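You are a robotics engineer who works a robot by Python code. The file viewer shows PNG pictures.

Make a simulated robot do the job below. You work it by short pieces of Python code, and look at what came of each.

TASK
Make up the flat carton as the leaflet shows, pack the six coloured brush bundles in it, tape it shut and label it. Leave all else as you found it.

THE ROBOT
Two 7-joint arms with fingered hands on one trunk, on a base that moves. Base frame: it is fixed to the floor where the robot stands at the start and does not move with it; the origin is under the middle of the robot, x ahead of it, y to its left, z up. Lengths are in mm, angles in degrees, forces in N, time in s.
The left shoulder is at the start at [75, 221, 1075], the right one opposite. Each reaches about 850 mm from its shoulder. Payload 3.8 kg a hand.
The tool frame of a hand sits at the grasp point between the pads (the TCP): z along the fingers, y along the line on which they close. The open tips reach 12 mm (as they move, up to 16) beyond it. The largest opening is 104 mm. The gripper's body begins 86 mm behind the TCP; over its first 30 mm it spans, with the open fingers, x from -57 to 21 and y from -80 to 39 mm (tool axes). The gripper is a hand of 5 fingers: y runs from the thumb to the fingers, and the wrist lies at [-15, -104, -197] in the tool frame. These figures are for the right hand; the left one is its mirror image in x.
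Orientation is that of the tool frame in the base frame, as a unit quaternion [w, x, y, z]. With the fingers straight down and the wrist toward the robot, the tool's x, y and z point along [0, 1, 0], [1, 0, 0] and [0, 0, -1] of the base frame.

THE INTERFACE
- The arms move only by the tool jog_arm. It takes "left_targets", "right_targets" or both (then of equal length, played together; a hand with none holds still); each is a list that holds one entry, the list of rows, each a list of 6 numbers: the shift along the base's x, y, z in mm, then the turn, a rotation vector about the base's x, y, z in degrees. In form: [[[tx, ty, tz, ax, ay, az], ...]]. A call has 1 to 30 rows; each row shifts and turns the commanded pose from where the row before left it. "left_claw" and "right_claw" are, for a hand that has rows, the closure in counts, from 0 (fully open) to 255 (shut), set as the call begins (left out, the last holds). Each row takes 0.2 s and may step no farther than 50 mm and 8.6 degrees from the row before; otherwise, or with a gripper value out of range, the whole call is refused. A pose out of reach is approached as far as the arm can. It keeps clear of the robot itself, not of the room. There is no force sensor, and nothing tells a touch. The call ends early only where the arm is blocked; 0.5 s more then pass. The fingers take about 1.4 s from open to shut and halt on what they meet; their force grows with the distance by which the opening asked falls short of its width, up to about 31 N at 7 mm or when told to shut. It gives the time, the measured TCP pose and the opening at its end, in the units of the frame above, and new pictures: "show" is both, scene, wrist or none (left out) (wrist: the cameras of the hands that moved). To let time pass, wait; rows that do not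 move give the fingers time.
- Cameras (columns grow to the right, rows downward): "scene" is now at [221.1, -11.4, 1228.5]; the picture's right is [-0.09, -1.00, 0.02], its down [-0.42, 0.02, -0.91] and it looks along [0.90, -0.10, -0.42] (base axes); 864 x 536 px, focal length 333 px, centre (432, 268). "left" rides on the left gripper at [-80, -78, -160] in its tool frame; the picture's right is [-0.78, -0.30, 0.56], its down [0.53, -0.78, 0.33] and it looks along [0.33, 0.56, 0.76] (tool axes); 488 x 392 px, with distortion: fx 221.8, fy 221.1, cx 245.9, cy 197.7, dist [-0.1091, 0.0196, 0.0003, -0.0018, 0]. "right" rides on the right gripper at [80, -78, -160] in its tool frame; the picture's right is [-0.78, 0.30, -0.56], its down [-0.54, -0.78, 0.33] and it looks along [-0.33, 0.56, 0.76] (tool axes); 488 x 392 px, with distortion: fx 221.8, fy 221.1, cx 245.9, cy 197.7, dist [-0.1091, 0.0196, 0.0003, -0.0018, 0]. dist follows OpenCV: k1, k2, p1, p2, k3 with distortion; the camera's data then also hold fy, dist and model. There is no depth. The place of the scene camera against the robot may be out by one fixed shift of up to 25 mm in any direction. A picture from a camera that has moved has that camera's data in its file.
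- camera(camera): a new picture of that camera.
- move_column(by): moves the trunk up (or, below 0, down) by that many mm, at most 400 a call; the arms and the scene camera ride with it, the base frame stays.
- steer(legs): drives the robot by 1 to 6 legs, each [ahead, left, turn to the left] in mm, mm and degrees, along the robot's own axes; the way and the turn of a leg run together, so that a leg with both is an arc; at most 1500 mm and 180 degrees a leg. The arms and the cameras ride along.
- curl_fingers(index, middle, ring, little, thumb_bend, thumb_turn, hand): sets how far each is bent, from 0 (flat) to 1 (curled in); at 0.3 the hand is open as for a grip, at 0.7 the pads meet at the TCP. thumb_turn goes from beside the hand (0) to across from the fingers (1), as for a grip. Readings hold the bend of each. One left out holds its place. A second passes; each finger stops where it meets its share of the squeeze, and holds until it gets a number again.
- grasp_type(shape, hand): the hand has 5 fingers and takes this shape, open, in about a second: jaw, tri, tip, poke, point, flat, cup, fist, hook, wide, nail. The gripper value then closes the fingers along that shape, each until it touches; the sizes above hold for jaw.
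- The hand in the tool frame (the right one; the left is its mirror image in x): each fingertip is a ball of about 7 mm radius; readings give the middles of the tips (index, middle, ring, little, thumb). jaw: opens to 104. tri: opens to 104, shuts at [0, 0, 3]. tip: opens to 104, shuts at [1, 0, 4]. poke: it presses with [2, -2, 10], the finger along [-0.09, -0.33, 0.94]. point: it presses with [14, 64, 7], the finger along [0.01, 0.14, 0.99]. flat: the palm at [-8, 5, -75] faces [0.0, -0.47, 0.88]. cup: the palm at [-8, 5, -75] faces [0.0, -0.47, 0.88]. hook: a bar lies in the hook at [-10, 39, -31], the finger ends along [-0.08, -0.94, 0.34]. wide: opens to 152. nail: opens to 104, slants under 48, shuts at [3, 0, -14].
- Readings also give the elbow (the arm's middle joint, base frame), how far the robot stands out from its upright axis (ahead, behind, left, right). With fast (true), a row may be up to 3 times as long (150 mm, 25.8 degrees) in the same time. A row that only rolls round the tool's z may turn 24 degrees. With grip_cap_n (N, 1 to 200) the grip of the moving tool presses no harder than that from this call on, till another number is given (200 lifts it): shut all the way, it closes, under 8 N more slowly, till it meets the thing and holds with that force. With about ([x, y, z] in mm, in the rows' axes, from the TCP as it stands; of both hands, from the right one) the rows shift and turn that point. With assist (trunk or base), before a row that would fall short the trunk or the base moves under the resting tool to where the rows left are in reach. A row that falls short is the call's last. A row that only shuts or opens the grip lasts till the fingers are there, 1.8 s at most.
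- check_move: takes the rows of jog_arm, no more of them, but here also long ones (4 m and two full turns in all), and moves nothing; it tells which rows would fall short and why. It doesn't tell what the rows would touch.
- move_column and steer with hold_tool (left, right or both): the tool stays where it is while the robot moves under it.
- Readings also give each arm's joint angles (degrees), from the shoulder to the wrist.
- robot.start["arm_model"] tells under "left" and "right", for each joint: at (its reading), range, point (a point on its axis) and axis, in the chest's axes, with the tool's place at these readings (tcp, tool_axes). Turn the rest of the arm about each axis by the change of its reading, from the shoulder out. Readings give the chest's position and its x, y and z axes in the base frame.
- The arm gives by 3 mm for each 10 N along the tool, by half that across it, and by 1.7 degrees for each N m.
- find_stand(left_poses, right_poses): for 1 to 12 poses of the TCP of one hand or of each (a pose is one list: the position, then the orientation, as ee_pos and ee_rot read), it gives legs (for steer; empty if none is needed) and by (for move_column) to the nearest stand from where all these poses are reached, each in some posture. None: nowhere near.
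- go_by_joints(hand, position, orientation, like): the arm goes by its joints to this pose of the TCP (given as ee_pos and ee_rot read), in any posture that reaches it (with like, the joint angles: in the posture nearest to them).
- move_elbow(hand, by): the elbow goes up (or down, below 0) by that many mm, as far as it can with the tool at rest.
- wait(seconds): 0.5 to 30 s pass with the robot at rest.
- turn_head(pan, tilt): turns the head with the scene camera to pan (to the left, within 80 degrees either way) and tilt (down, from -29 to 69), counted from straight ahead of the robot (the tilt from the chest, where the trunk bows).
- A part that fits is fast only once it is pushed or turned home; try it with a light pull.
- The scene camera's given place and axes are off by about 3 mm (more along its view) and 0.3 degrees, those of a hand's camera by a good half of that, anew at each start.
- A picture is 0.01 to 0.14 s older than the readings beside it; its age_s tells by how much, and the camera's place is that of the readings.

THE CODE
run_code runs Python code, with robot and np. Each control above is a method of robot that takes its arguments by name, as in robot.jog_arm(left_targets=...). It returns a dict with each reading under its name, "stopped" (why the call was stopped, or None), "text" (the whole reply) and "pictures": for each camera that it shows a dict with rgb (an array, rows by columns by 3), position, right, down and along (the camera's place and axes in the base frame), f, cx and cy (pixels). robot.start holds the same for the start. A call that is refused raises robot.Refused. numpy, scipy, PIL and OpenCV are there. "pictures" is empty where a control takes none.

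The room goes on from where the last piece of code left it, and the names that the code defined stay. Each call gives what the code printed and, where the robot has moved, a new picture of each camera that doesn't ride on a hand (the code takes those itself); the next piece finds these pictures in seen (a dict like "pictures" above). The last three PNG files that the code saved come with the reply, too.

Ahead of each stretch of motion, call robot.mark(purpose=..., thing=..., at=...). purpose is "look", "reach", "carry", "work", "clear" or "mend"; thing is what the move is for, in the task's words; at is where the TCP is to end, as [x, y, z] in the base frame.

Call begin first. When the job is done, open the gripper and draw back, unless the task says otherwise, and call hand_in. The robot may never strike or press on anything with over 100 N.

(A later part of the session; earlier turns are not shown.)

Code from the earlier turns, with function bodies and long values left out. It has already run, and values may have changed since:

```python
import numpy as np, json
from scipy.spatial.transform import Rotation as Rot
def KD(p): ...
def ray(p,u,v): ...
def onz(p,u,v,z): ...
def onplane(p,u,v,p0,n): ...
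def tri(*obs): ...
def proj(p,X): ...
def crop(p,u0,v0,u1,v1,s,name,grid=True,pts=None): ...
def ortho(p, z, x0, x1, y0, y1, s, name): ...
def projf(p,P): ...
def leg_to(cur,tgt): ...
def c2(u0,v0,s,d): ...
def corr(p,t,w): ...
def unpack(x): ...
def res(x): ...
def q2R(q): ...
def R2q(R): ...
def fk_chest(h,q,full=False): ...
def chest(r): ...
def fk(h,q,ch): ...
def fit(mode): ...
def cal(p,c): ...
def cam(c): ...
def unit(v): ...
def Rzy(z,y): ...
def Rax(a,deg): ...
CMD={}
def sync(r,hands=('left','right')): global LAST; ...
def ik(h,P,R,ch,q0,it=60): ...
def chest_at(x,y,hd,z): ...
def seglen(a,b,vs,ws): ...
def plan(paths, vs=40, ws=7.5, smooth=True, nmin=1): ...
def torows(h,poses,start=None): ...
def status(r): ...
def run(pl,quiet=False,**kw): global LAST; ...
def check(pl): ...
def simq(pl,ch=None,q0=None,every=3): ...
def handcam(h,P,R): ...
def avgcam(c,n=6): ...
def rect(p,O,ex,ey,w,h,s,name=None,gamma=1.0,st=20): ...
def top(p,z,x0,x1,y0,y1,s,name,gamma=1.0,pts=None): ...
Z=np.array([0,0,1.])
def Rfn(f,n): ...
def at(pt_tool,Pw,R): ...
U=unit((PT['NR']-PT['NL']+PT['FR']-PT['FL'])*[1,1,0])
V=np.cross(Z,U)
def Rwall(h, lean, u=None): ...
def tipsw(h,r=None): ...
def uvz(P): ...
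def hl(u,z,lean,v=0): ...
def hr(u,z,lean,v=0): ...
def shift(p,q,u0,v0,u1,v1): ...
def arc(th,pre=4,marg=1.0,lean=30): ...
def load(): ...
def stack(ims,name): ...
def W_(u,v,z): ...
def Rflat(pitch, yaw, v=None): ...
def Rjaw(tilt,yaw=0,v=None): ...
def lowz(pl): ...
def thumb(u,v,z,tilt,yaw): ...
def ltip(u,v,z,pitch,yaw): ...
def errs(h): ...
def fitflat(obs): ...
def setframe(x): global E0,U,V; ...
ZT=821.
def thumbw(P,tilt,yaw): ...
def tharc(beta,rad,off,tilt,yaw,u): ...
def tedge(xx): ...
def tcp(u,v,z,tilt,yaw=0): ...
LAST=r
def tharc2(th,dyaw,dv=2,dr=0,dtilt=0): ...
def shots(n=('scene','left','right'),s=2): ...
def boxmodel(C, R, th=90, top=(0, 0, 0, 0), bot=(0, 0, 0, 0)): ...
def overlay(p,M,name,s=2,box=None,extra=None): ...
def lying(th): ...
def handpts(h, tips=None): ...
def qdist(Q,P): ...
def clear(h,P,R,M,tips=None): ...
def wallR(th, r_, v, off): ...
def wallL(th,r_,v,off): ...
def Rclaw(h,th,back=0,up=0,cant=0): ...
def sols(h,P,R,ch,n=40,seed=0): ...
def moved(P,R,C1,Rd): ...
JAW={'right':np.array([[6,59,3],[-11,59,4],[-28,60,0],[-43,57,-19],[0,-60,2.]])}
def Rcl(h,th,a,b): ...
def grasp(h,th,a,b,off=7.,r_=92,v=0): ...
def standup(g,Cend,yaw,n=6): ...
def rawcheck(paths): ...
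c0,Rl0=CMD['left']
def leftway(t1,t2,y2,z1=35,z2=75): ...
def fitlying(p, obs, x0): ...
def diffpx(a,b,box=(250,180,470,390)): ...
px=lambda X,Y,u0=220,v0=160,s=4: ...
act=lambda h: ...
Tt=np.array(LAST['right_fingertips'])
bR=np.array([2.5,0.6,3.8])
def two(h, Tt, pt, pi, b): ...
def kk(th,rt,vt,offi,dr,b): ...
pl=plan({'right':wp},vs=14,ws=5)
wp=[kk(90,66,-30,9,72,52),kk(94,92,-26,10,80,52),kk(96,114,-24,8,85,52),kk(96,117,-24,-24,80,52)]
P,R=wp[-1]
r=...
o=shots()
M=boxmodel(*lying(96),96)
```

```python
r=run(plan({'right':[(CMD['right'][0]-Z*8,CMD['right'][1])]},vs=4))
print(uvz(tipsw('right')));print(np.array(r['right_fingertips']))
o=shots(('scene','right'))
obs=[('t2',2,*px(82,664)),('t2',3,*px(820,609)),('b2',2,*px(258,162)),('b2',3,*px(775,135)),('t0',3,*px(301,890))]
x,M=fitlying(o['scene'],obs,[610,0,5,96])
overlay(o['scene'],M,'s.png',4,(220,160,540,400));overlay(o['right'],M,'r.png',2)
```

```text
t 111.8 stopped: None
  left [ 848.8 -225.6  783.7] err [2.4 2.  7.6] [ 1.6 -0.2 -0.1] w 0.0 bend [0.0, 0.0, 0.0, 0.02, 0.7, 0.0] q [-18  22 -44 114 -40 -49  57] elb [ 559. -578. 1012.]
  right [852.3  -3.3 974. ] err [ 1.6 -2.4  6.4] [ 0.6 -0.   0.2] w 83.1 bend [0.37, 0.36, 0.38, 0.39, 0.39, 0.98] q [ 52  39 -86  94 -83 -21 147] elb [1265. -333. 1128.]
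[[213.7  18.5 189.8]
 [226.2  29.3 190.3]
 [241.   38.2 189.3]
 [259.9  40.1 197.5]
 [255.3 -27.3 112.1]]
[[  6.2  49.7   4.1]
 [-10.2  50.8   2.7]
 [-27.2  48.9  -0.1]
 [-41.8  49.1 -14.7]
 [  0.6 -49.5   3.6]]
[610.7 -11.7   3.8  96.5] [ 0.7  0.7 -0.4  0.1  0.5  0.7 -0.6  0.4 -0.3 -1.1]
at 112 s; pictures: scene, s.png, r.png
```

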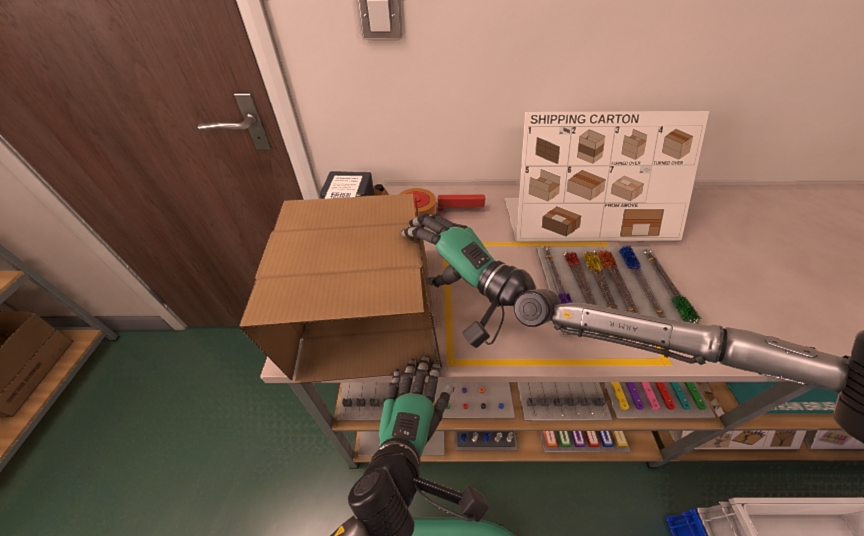

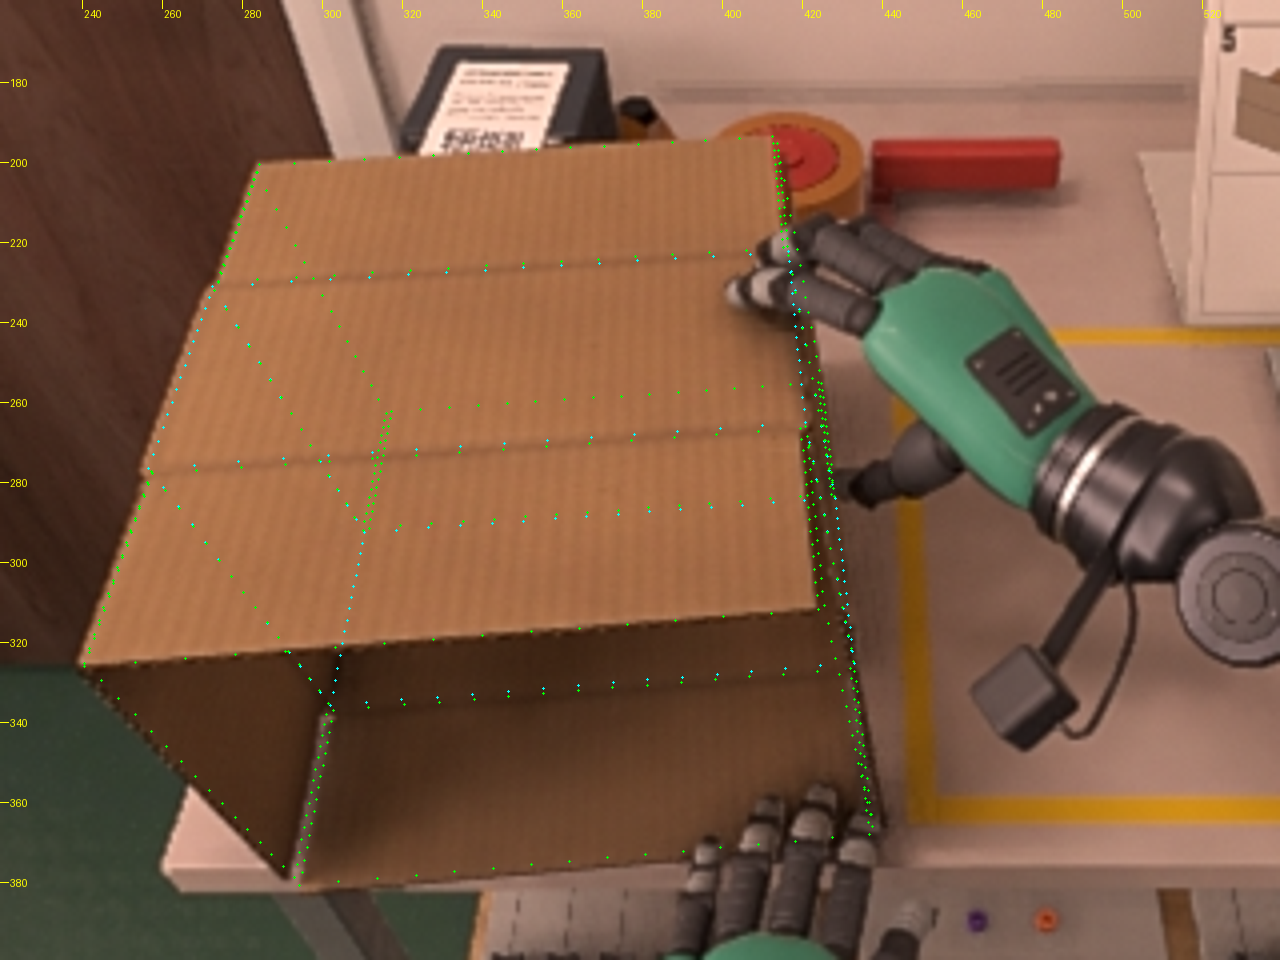

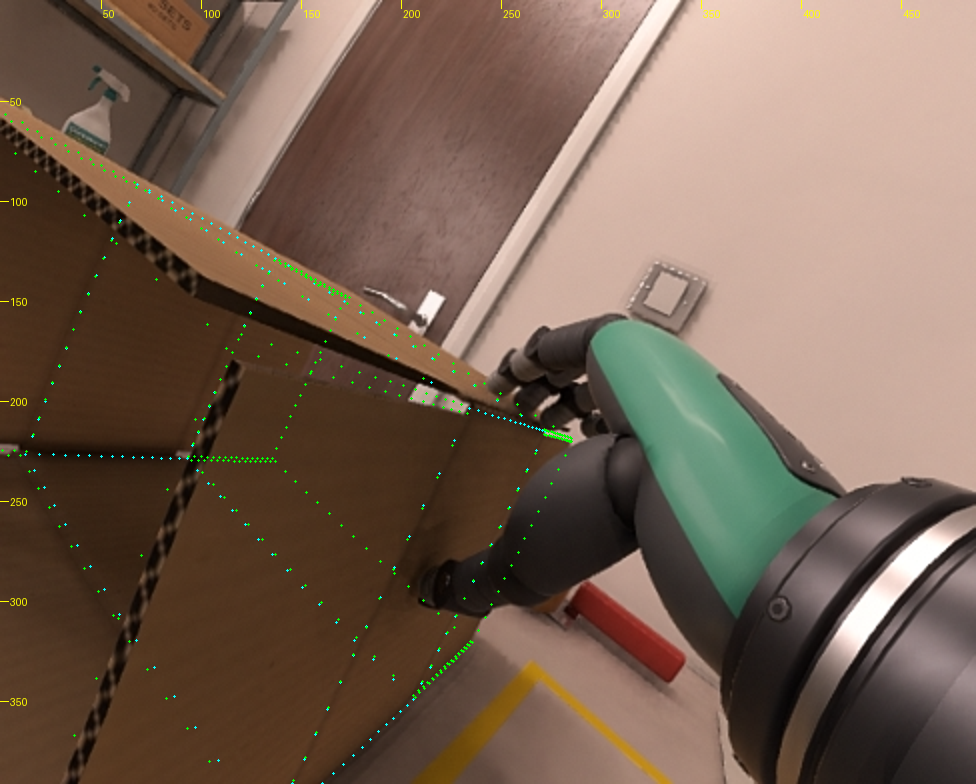

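```python
setframe(x[:3]);Mnow=M
TtR=np.array([[5.9,49.2,3.5],[-11,47.4,4.3],[-27.2,48.7,.2],[-41.7,48,-13.2],[-.3,-48.4,3.1]]);TtL=TtR*[-1,1,1]
DU=-13.
def wgrasp(h,off,b=48,du=DU):
    s=1 if h=='right' else -1;u=130+du+s*(130+off)
    return two(h,TtR if h=='right' else TtL,W_(u,-34,57),W_(u,34,127),b)
gl=wgrasp('left',9);gr=wgrasp('right',9)
C0=W_(130+DU,0,91.5)
c0,Rl0=CMD['left']
k0=[(c0+Z*34,Rl0),(c0+Z*52-V*22-U*14,Rax(U,-4)*Rl0),(W_(175,-262,22),Rjaw(12,3))]
def leftway2(t1,t2,y2):
    k2=(W_(90,-235,40),Rjaw(t1,-5));k3=(W_(-70,-190,70),Rjaw(t2,y2))
    k4=(gl[0]-U*75-V*65,Rot.from_rotvec(0.5*(gl[1]*Rjaw(t2,y2).inv()).as_rotvec())*Rjaw(t2,y2))
    return [k2,k3,k4,(gl[0]-U*30,gl[1]),(gl[0]-U*5,gl[1])]
for t1,t2,y2 in[(5,0,-30),(0,-10,-35),(0,-10,-20)]:
    w=leftway2(t1,t2,y2)
    print(t1,t2,y2,rawcheck({'left':k0+w+standup(gl,(820,-20),8)}))
print(rawcheck({'right':[gr]+standup(gr,(820,-20),8)}))
pl=plan({'left':k0},vs=30)
for P,R in pl['left']: print(uvz(P)[0],clear('left',P,R,Mnow),round(np.linalg.norm(handcam('left',P,R)['position']-handcam('right',*CMD['right'])['position'])))
sv=CMD['left'];CMD['left']=k0[-1];pl2=plan({'left':leftway2(5,0,-30)});CMD['left']=sv
for P,R in pl2['left']: print(uvz(P)[0],clear('left',P,R,Mnow,JAW['left']))
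```

```text
5 0 -30 every row is in reach
0 -10 -35 every row is in reach
0 -10 -20 every row is in reach
right hand would fall short: row 5, 6, 7 (row 5: joint 3, 7 at its end (1 is at the shoulder); short by 4.0 mm and 4.0 degrees; another posture of the arm reaches the last pose; with assist the robot looks for a place from which the rows are in reach)

[ 220.8 -231.1  -16.3] {'f0': (-5, 't1'), 'f1': (15, 't1'), 'f2': (16, 't0'), 'f3': (22, 't0'), 'th': (45, 't1'), 'palm': (93, 't1'), 'cuff': (139, 't2'), 'wrist': (170, 't2'), 'cam': (182, 't1'), 'bench': 18} 184
[ 213.  -245.3    2.1] {'f0': (9, 't1'), 'f1': (21, 't1'), 'f2': (30, 't0'), 'f3': (41, 't0'), 'th': (55, 't1'), 'palm': (104, 't1'), 'cuff': (141, 't2'), 'wrist': (175, 't2'), 'cam': (189, 't1'), 'bench': 32} 186
[ 200.  -256.7   12.1] {'f0': (27, 't1'), 'f1': (39, 't0'), 'f2': (41, 't0'), 'f3': (55, 't0'), 'th': (62, 't1'), 'palm': (117, 't1'), 'cuff': (151, 't2'), 'wrist': (188, 't2'), 'cam': (194, 't2'), 'bench': 41} 190
[ 187.7 -261.    19.1] {'f0': (46, 't1'), 'f1': (50, 't0'), 'f2': (52, 't0'), 'f3': (69, 't0'), 'th': (65, 't1'), 'palm': (127, 't1'), 'cuff': (161, 't2'), 'wrist': (201, 't2'), 'cam': (194, 't2'), 'bench': 51} 190
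[ 175. -262.   22.] {'f0': (60, 't0'), 'f1': (56, 't0'), 'f2': (59, 't0'), 'f3': (77, 't0'), 'th': (70, 't1'), 'palm': (132, 't2'), 'cuff': (168, 't2'), 'wrist': (208, 't2'), 'cam': (190, 't2'), 'bench': 56} 186
[ 139.6 -250.4   29.7] {'f0': (47, 't0'), 'f1': (46, 't0'), 'f2': (49, 't0'), 'f3': (66, 't0'), 'th': (143, 't2'), 'palm': (113, 't2'), 'cuff': (147, 't2'), 'wrist': (188, 't2'), 'cam': (174, 't2'), 'bench': 28}
[ 103.9 -239.2   37.2] {'f0': (42, 't0'), 'f1': (41, 't0'), 'f2': (43, 't0'), 'f3': (61, 't0'), 'th': (125, 't2'), 'palm': (94, 't2'), 'cuff': (128, 't2'), 'wrist': (169, 't2'), 'cam': (160, 't2'), 'bench': 32}
[  66.5 -228.8   44.4] {'f0': (42, 't0'), 'f1': (40, 't0'), 'f2': (42, 't0'), 'f3': (37, 't3'), 'th': (110, 't2'), 'palm': (75, 't2'), 'cuff': (111, 't2'), 'wrist': (153, 't2'), 'cam': (151, 't2'), 'bench': 37}
[  23.9 -219.4   51.5] {'f0': (44, 't0'), 'f1': (27, 't3'), 'f2': (11, 't3'), 'f3': (2, 't3'), 'th': (97, 't2'), 'palm': (53, 't3'), 'cuff': (97, 't2'), 'wrist': (140, 't2'), 'cam': (146, 't2'), 'bench': 43}
[ -18.  -210.2   58.4] {'f0': (10, 't3'), 'f1': (-6, 't3'), 'f2': (6, 't3'), 'f3': (22, 't3'), 'th': (84, 't2'), 'palm': (49, 't3'), 'cuff': (88, 't2'), 'wrist': (134, 't2'), 'cam': (140, 't2'), 'bench': 49}
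[ -52.3 -200.    64.9] {'f0': (3, 't3'), 'f1': (13, 't3'), 'f2': (33, 't3'), 'f3': (48, 't3'), 'th': (80, 't2'), 'palm': (48, 't3'), 'cuff': (92, 't2'), 'wrist': (139, 't2'), 'cam': (133, 't2'), 'bench': 54}
[ -72.4 -187.4   71. ] {'f0': (17, 't3'), 'f1': (28, 't3'), 'f2': (47, 't3'), 'f3': (63, 't3'), 'th': (82, 't2'), 'palm': (51, 't3'), 'cuff': (99, 't2'), 'wrist': (145, 't2'), 'cam': (127, 't2'), 'bench': 61}
[ -84.7 -163.6   77.7] {'f0': (32, 't3'), 'f1': (45, 't3'), 'f2': (63, 't3'), 'f3': (78, 't3'), 'th': (87, 't2'), 'palm': (59, 't3'), 'cuff': (111, 't2'), 'wrist': (156, 't2'), 'cam': (121, 't2'), 'bench': 73}
[ -94.1 -130.2   84.4] {'f0': (44, 't3'), 'f1': (58, 't3'), 'f2': (74, 't3'), 'f3': (91, 't3'), 'th': (91, 't3'), 'palm': (71, 't3'), 'cuff': (119, 't3'), 'wrist': (162, 't2'), 'cam': (110, 't2'), 'bench': 85}
[-99.9 -95.5  89.7] {'f0': (51, 'w3'), 'f1': (66, 'w3'), 'f2': (82, 'w3'), 'f3': (100, 'w3'), 'th': (99, 't3'), 'palm': (85, 't3'), 'cuff': (126, 't3'), 'wrist': (165, 't3'), 'cam': (101, 't2'), 'bench': 61}
[-101.4  -67.6   92.1] {'f0': (55, 'w3'), 'f1': (70, 'w3'), 'f2': (86, 'w3'), 'f3': (106, 'w3'), 'th': (102, 't3'), 'palm': (94, 't3'), 'cuff': (132, 't3'), 'wrist': (167, 't3'), 'cam': (96, 't2'), 'bench': 58}
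[-97.9 -46.9  92.1] {'f0': (55, 'w3'), 'f1': (70, 'w3'), 'f2': (86, 'w3'), 'f3': (107, 'w3'), 'th': (95, 't3'), 'palm': (98, 't3'), 'cuff': (135, 't3'), 'wrist': (166, 't3'), 'cam': (91, 't2'), 'bench': 54}
[-89.9 -27.5  92.1] {'f0': (51, 'w3'), 'f1': (65, 'w3'), 'f2': (82, 'w3'), 'f3': (104, 'w3'), 'th': (83, 't3'), 'palm': (97, 't3'), 'cuff': (133, 't3'), 'wrist': (160, 't3'), 'cam': (83, 't3'), 'bench': 49}
[-77.8 -11.8  92.1] {'f0': (44, 'w3'), 'f1': (57, 'w3'), 'f2': (74, 'w3'), 'f3': (97, 'w3'), 'th': (66, 't3'), 'palm': (92, 't3'), 'cuff': (126, 't3'), 'wrist': (152, 't3'), 'cam': (72, 't3'), 'bench': 46}
[-62.3  -2.2  92.1] {'f0': (33, 'w3'), 'f1': (46, 'w3'), 'f2': (62, 'w3'), 'f3': (86, 'w3'), 'th': (45, 'w3'), 'palm': (81, 'w3'), 'cuff': (113, 't3'), 'wrist': (139, 't3'), 'cam': (60, 't3'), 'bench': 43}
[-31.3  -0.8  92.1] {'f0': (4, 'w3'), 'f1': (17, 'w3'), 'f2': (33, 'w3'), 'f3': (56, 'w3'), 'th': (13, 'w3'), 'palm': (52, 'w3'), 'cuff': (83, 't3'), 'wrist': (109, 't3'), 'cam': (34, 't3'), 'bench': 42}
at 112 s; pictures: scene
```

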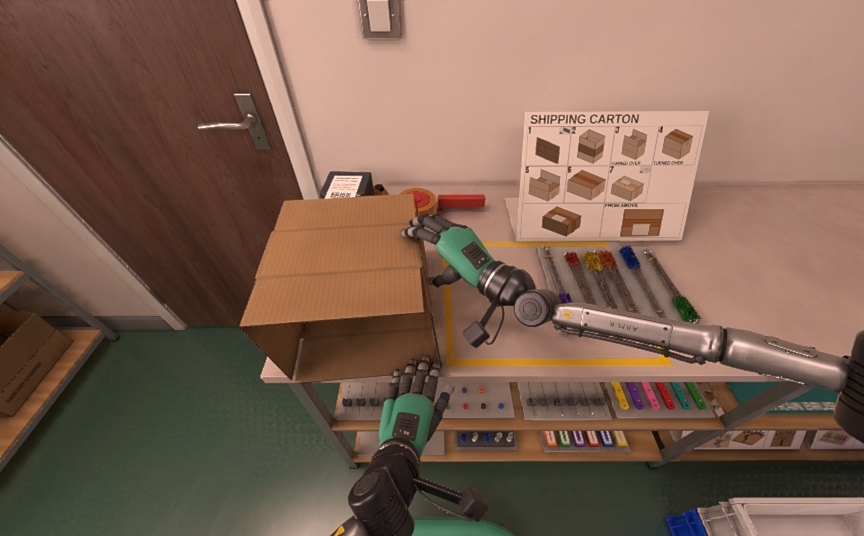

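```python
def standup2(g,Cend,yaw,lead=0.6,n=8,ymid=0):
    o_=[]
    for i in range(n+1):
        f=i/n;al=np.radians(90*f);zc=148*np.sin(al)+92*np.cos(al)+(14 if i<n else 0);ft=min(1,lead+(1-lead)*f*2)
        C1=np.array([*(C0[:2]+(np.array(Cend)-C0[:2])*ft),ZT+zc]);o_.append(moved(*g,C1,Rax(Z,yaw*f**2+ymid*np.sin(np.pi*min(1,.25+f*.75)))*Rax(U,-90*f)))
    return o_
def leftway2(t1,t2,y2):
    k2=(W_(80,-255,38),Rjaw(t1,-3));k3=(W_(-70,-225,62),Rjaw(t2,y2))
    k4=(gl[0]-U*75-V*75,Rot.from_rotvec(0.5*(gl[1]*Rjaw(t2,y2).inv()).as_rotvec())*Rjaw(t2,y2))
    return [k2,k3,k4,(gl[0]-U*35,gl[1]),(gl[0]-U*6,gl[1])]
for b in(48,53):
  gr=wgrasp('right',9,b)
  for lead,ymid,Cend in[(0.6,0,(820,-20)),(0.6,-8,(820,-20)),(0.3,-8,(820,-20)),(0.6,0,(850,-30))]:
    print(b,lead,ymid,Cend,rawcheck({'right':[gr]+standup2(gr,Cend,8,lead,ymid=ymid)})[:60].strip(),'|',rawcheck({'left':k0+leftway2(5,0,-30)+standup2(gl,Cend,8,lead,ymid=ymid)})[:60].strip())
sv=CMD['left'];CMD['left']=k0[-1];pl2=plan({'left':leftway2(5,0,-30)});CMD['left']=sv
print([min(v[0] for k,v in clear('left',P,R,Mnow,JAW['left']).items() if k!='bench') for P,R in pl2['left']])
```

```text
48 0.6 0 (820, -20) right hand would fall short: row 2, 8, 9, 10 (row 2: joint 7 | left hand would fall short: row 13, 14, 15, 16, 17 (row 13:
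48 0.6 -8 (820, -20) every row is in reach | every row is in reach
48 0.3 -8 (820, -20) every row is in reach | every row is in reach
48 0.6 0 (850, -30) right hand would fall short: row 2, 3, 7, 8, 9, 10 (row 2: j | every row is in reach
53 0.6 0 (820, -20) every row is in reach | left hand would fall short: row 13, 14, 15, 16, 17 (row 13:
53 0.6 -8 (820, -20) every row is in reach | every row is in reach
53 0.3 -8 (820, -20) every row is in reach | every row is in reach
53 0.6 0 (850, -30) every row is in reach | every row is in reach
[53, 52, 50, 31, 21, 27, 33, 36, 46, 52, 55, 55, 52, 45, 36, 5]
at 112 s; pictures: scene
```

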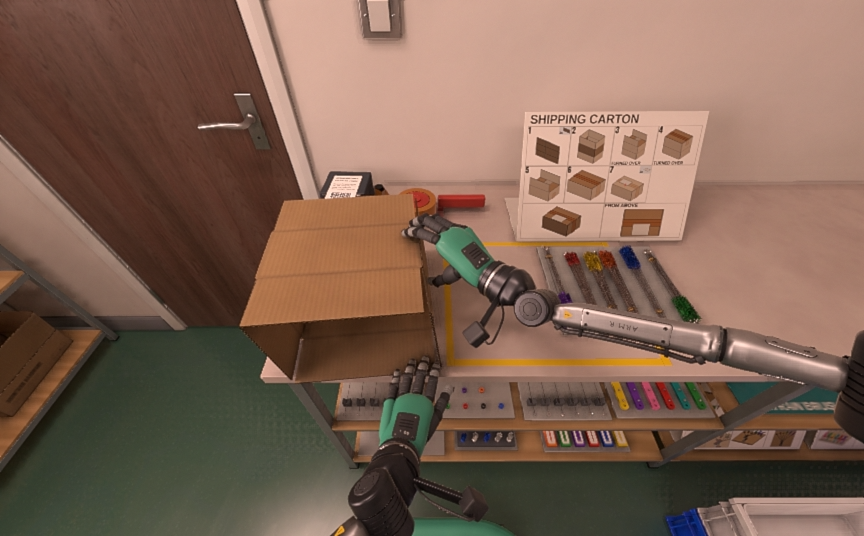

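```python
robot.mark(purpose='reach',thing='carton',at=[float(v) for v in gl[0]])
r=run(plan({'left':k0},vs=28),quiet=True)
p1=cam('scene');d=diffpx(p1,o['scene'],(250,200,400,340));print('carton diff',d)
if not r['stopped'] and d<200:
    r=robot.grasp_type(shape='jaw',hand='left');LAST=r
    w=leftway2(2,-6,-30)
    r=run(plan({'left':w},vs=[42,42,42,35,15]),left_claw=50)
    print(uvz(tipsw('left')));print(np.array(r['left_fingertips']))
o=shots()
overlay(o['scene'],Mnow,'s.png',4,(160,160,520,420));overlay(o['left'],Mnow,'l.png',2)
```

```text
carton diff 0
t 118.2 stopped: None
  left [579.5 -16.3 912.8] err [ 0.9 -1.7 -0.3] [-0.1  0.2 -0.4] w 84.1 bend [0.38, 0.38, 0.38, 0.38, 0.37, 0.98] q [ -5  21  14  83 122 -42 -72] elb [ 542. -508. 1008.]
  right [852.2  -1.1 975. ] err [ 1.5 -0.2  7.4] [1.  0.2 0.3] w 83.5 bend [0.38, 0.37, 0.38, 0.39, 0.39, 0.98] q [ 52  40 -86  95 -83 -21 147] elb [1264. -330. 1130.]
[[-27.   32.4 125.5]
 [-39.3  39.8 117.7]
 [-54.9  45.9 111.6]
 [-75.4  44.9 111.8]
 [-27.2 -36.8  55.9]]
[[ -5.1  48.3   4.1]
 [ 11.2  48.8   3.8]
 [ 28.6  49.7  -0.3]
 [ 43.2  50.  -14.7]
 [  0.1 -49.7   3.2]]
at 118 s; pictures: scene, r.png, s.png, l.png
```

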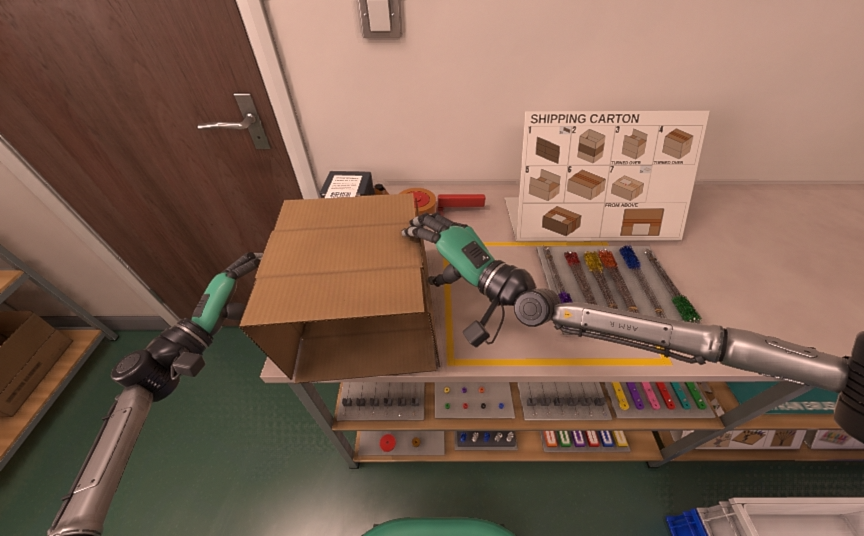

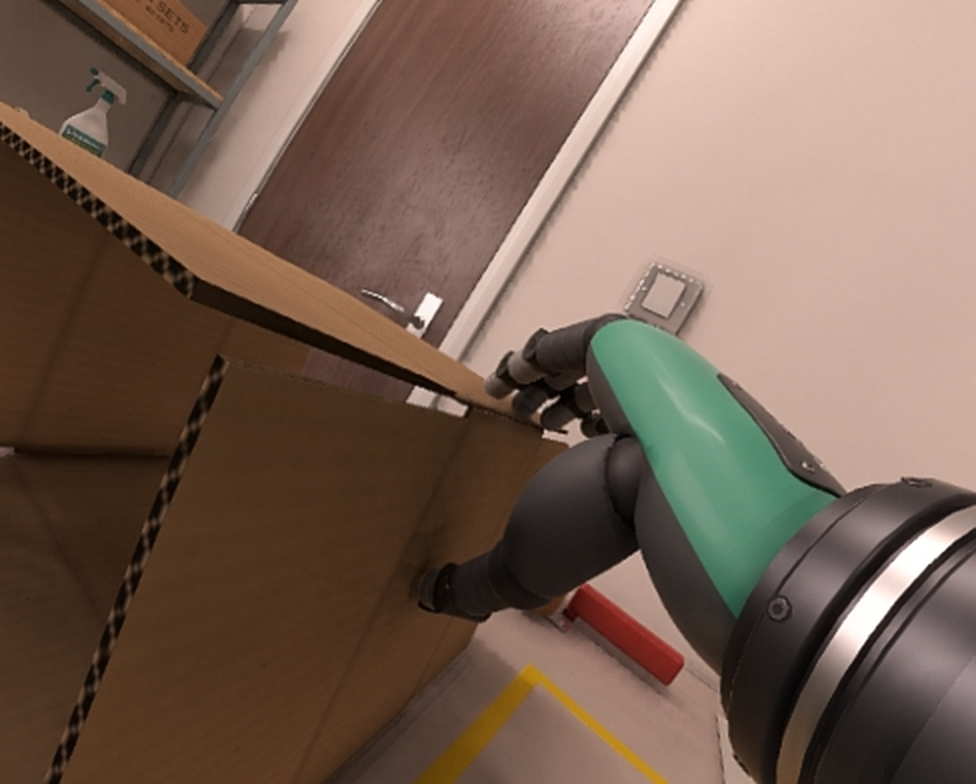

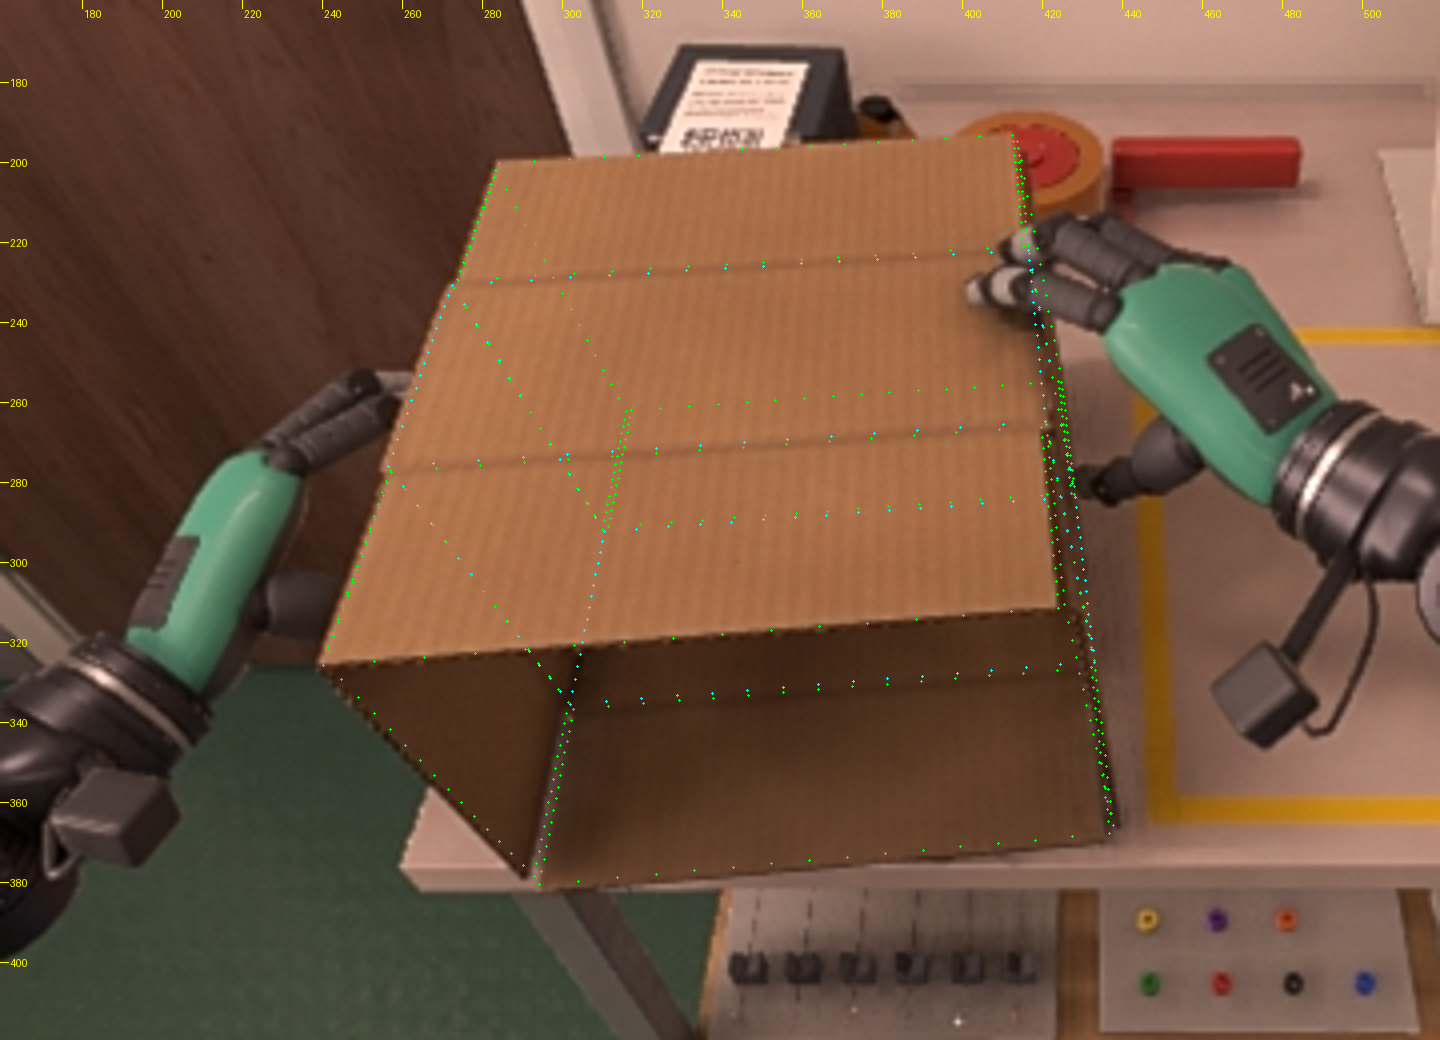

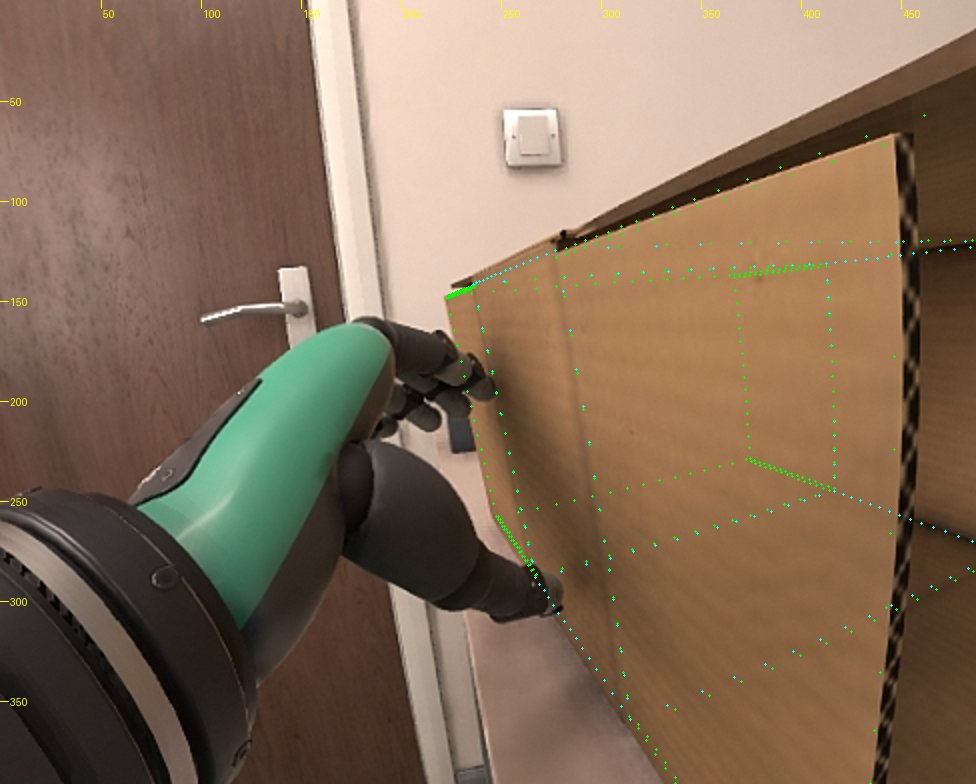

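```python
print(uvz(tipsw('right')))
bR=np.array([2.,-1,2.5]);bL=np.array([.9,-1.7,-.3])
gr=wgrasp('right',9,52);cR,RRc=CMD['right']
k2=two('right',TtR,W_(256,-28,114),W_(260,22,198),52);k3=two('right',TtR,W_(256,-31,85),W_(259,28,162),52)
wpR=[(cR+Z*12,RRc),(k2[0]-bR,k2[1]),(k3[0]-bR,k3[1]),(gr[0]-bR,gr[1])]
cL=CMD['left'];wpL=[(gl[0]-U*3-bL,gl[1])]+[(gl[0]-U*1-bL,gl[1])]*3
pl=plan({'right':wpR,'left':wpL},vs=[6,14,16,14],ws=5)
for P,R in pl['right']: print(uvz(R.apply(TtR)+P+bR)[[0,1,2,4]].round().tolist())
print(rawcheck({'right':wpR+standup2(gr,(820,-20),8,.45,ymid=-8)}))
robot.mark(purpose='reach',thing='carton',at=[float(v) for v in gr[0]])
r=run(pl)
print(uvz(tipsw('left'))[[0,4]],uvz(tipsw('right'))[[0,4]])
o=shots()
M=boxmodel(C0,lying(90)[1],90)
overlay(o['scene'],M,'s.png',4,(160,160,520,420));overlay(o['left'],M,'l.png',2);overlay(o['right'],M,'r.png',2)
```

```text
[[217.1  17.7 190.2]
 [230.1  28.2 189.3]
 [244.9  36.7 190.6]
 [263.8  38.  198.6]
 [258.8 -28.6 113.2]]
[[218.0, 17.0, 193.0], [231.0, 28.0, 190.0], [245.0, 37.0, 192.0], [258.0, -30.0, 117.0]]
[[218.0, 17.0, 198.0], [231.0, 28.0, 194.0], [245.0, 37.0, 197.0], [258.0, -30.0, 121.0]]
[[223.0, 18.0, 199.0], [236.0, 28.0, 195.0], [251.0, 36.0, 196.0], [256.0, -30.0, 120.0]]
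[[231.0, 19.0, 200.0], [244.0, 28.0, 195.0], [259.0, 36.0, 195.0], [256.0, -30.0, 119.0]]
[[240.0, 20.0, 200.0], [253.0, 29.0, 194.0], [269.0, 36.0, 193.0], [257.0, -30.0, 118.0]]
[[249.0, 21.0, 200.0], [262.0, 29.0, 193.0], [278.0, 36.0, 191.0], [258.0, -29.0, 116.0]]
[[257.0, 22.0, 199.0], [270.0, 29.0, 191.0], [285.0, 35.0, 188.0], [258.0, -29.0, 115.0]]
[[260.0, 23.0, 194.0], [272.0, 31.0, 186.0], [288.0, 36.0, 182.0], [256.0, -29.0, 111.0]]
[[259.0, 26.0, 175.0], [272.0, 34.0, 166.0], [287.0, 39.0, 162.0], [256.0, -30.0, 96.0]]
[[259.0, 29.0, 157.0], [271.0, 36.0, 148.0], [287.0, 41.0, 143.0], [256.0, -31.0, 81.0]]
[[257.0, 32.0, 142.0], [270.0, 38.0, 132.0], [285.0, 43.0, 128.0], [256.0, -33.0, 68.0]]
[[256.0, 34.0, 127.0], [269.0, 40.0, 117.0], [284.0, 45.0, 113.0], [256.0, -34.0, 57.0]]
every row is in reach

t 121.1 stopped: None
  left [581.7 -12.8 914.2] err [-0.9 -0.2  0.8] [ 0.   0.3 -0.3] w 81.1 bend [0.38, 0.38, 0.38, 0.38, 0.4, 0.99] q [ -5  21  14  83 122 -41 -72] elb [ 543. -503. 1012.]
  right [872.3   7.  914.6] err [3.9 1.3 3.8] [ 0.1 -0.1  0.2] w 82.5 bend [0.37, 0.38, 0.38, 0.39, 0.38, 0.98] q [ 43  34 -84  85 -80 -33 163] elb [1244. -350. 1089.]
[[-24.5  35.7 127. ]
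 [-26.8 -34.3  56.6]] [[258.6  37.7 128.8]
 [259.  -32.9  57.3]]
at 121 s; pictures: scene, s.png, l.png, r.png
```

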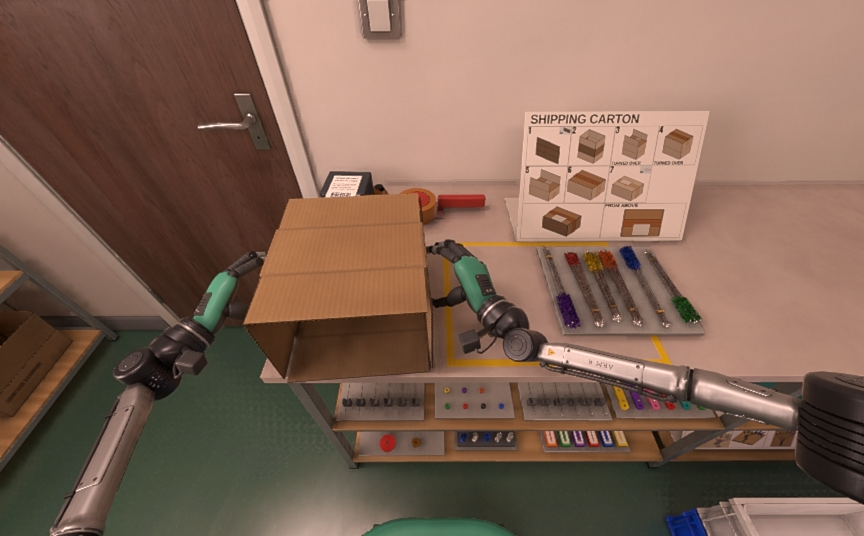

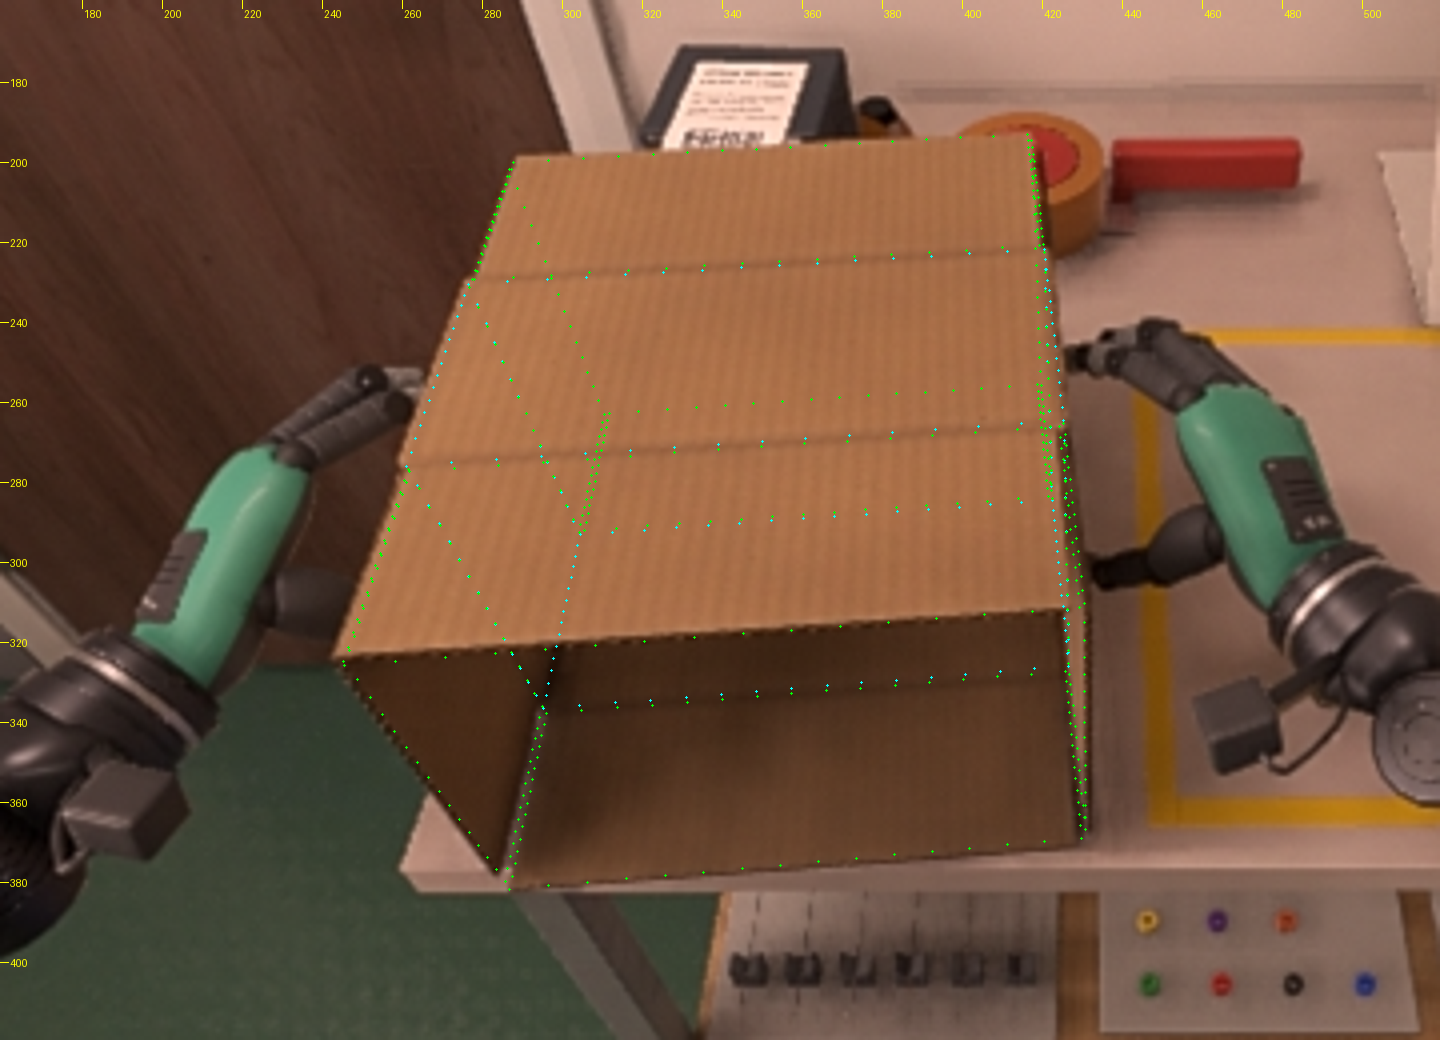

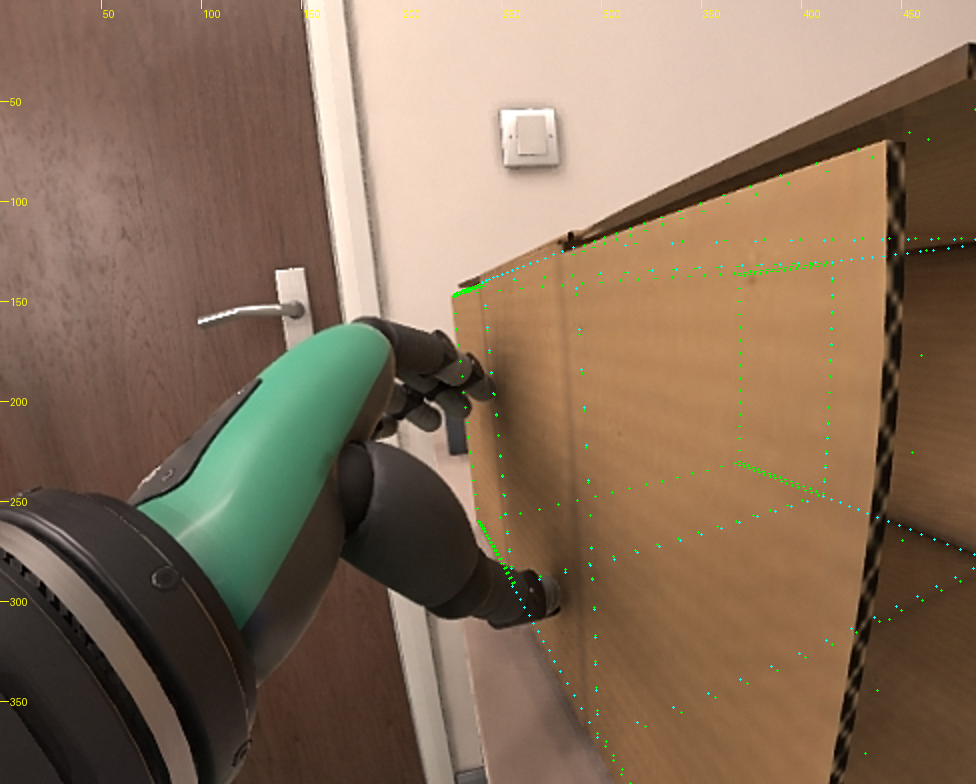

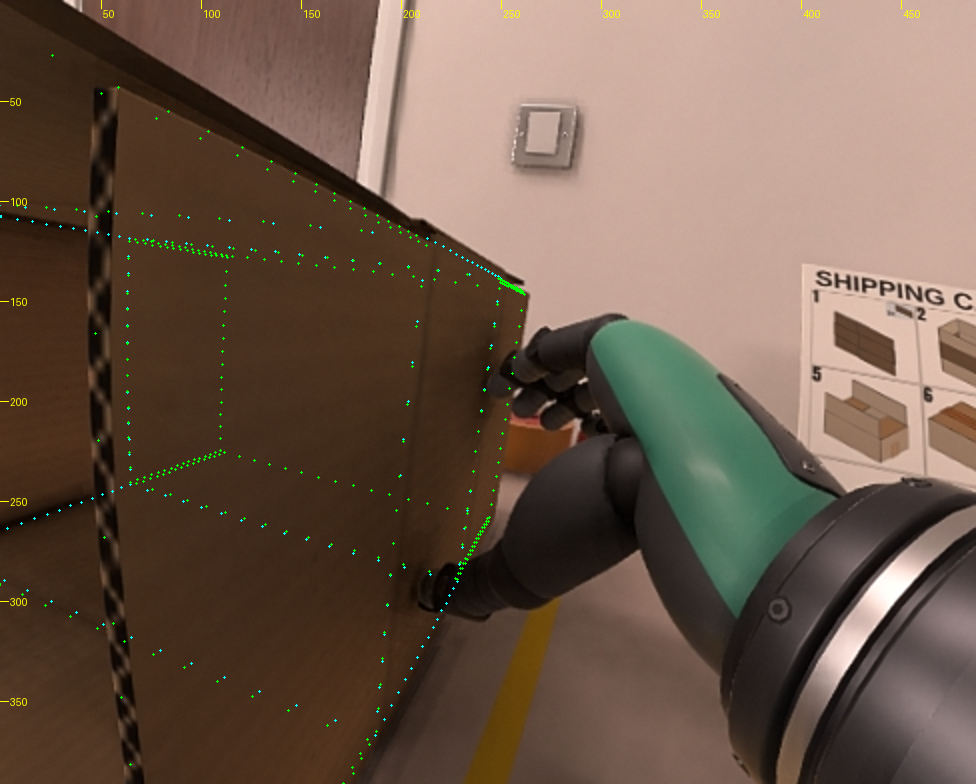

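```python
def inward(h,d,di):
    s=1 if h=='right' else -1;P,R=CMD[h];T=TtR if h=='right' else TtL
    th=R.apply(T[4])+P;ix=R.apply(T[0])+P;ax=unit(np.cross(ix-th,-s*U))
    R2_=Rax(ax,np.degrees(di/98))*R;return at(T[4],th-s*U*d,R2_)
GL=inward('left',2.,2.);GR=inward('right',2.,1.)
robot.mark(purpose='carry',thing='carton',at=[float(v) for v in standup2(GR,(820,-20),8,.45,ymid=-8)[-1][0]])
r=run(plan({'left':[GL,GL],'right':[GR,GR]},nmin=3))
print(uvz(tipsw('left'))[[0,4]],uvz(tipsw('right'))[[0,4]])
PL_=standup2(GL,(820,-20),8,.45,ymid=-8);PR_=standup2(GR,(820,-20),8,.45,ymid=-8)
print(rawcheck({'left':PL_,'right':PR_}))
r=run(plan({'left':[(GL[0]+Z*16,GL[1])],'right':[(GR[0]+Z*16,GR[1])]},vs=6))
print(uvz(tipsw('left'))[[0,4]],uvz(tipsw('right'))[[0,4]])
o=shots()
M=boxmodel(C0+Z*16,lying(90)[1],90)
overlay(o['scene'],M,'s.png',4,(160,160,520,420));overlay(o['left'],M,'l.png',2);overlay(o['right'],M,'r.png',2)
```

```text
t 122.2 stopped: None
  left [582.2 -13.1 914.2] err [-3.4 -0.8  0.8] [ 0.1  0.  -0. ] w 85.0 bend [0.37, 0.39, 0.38, 0.38, 0.37, 0.99] q [ -5  21  14  83 121 -42 -72] elb [ 543. -503. 1013.]
  right [870.9   5.2 914.3] err [ 5.  -0.3  3.5] [ 0.2 -0.1 -0.5] w 83.8 bend [0.37, 0.38, 0.38, 0.39, 0.38, 0.98] q [ 43  34 -84  86 -79 -33 162] elb [1244. -350. 1089.]
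[[-24.2  35.6 127.7]
 [-25.3 -29.6  58.8]] [[257.8  35.5 126.6]
 [256.4 -35.2  57. ]]
every row is in reach
t 123.3 stopped: None
  left [583.9 -12.7 930.5] err [-1.7 -0.4  1.1] [-0.  -0.   0.2] w 82.9 bend [0.41, 0.39, 0.38, 0.38, 0.38, 1.0] q [ -6  23  13  86 120 -40 -69] elb [ 536. -508. 1014.]
  right [871.8   6.9 928.8] err [5.9 1.4 2. ] [-0.   0.1 -0.6] w 84.2 bend [0.37, 0.38, 0.38, 0.39, 0.38, 0.98] q [ 43  36 -83  89 -75 -32 158] elb [1247. -349. 1094.]
[[-23.4  33.5 140.1]
 [-25.2 -28.   74. ]] [[257.5  37.3 143.3]
 [256.6 -33.6  72.5]]
at 123 s; pictures: scene, s.png, l.png, r.png
```

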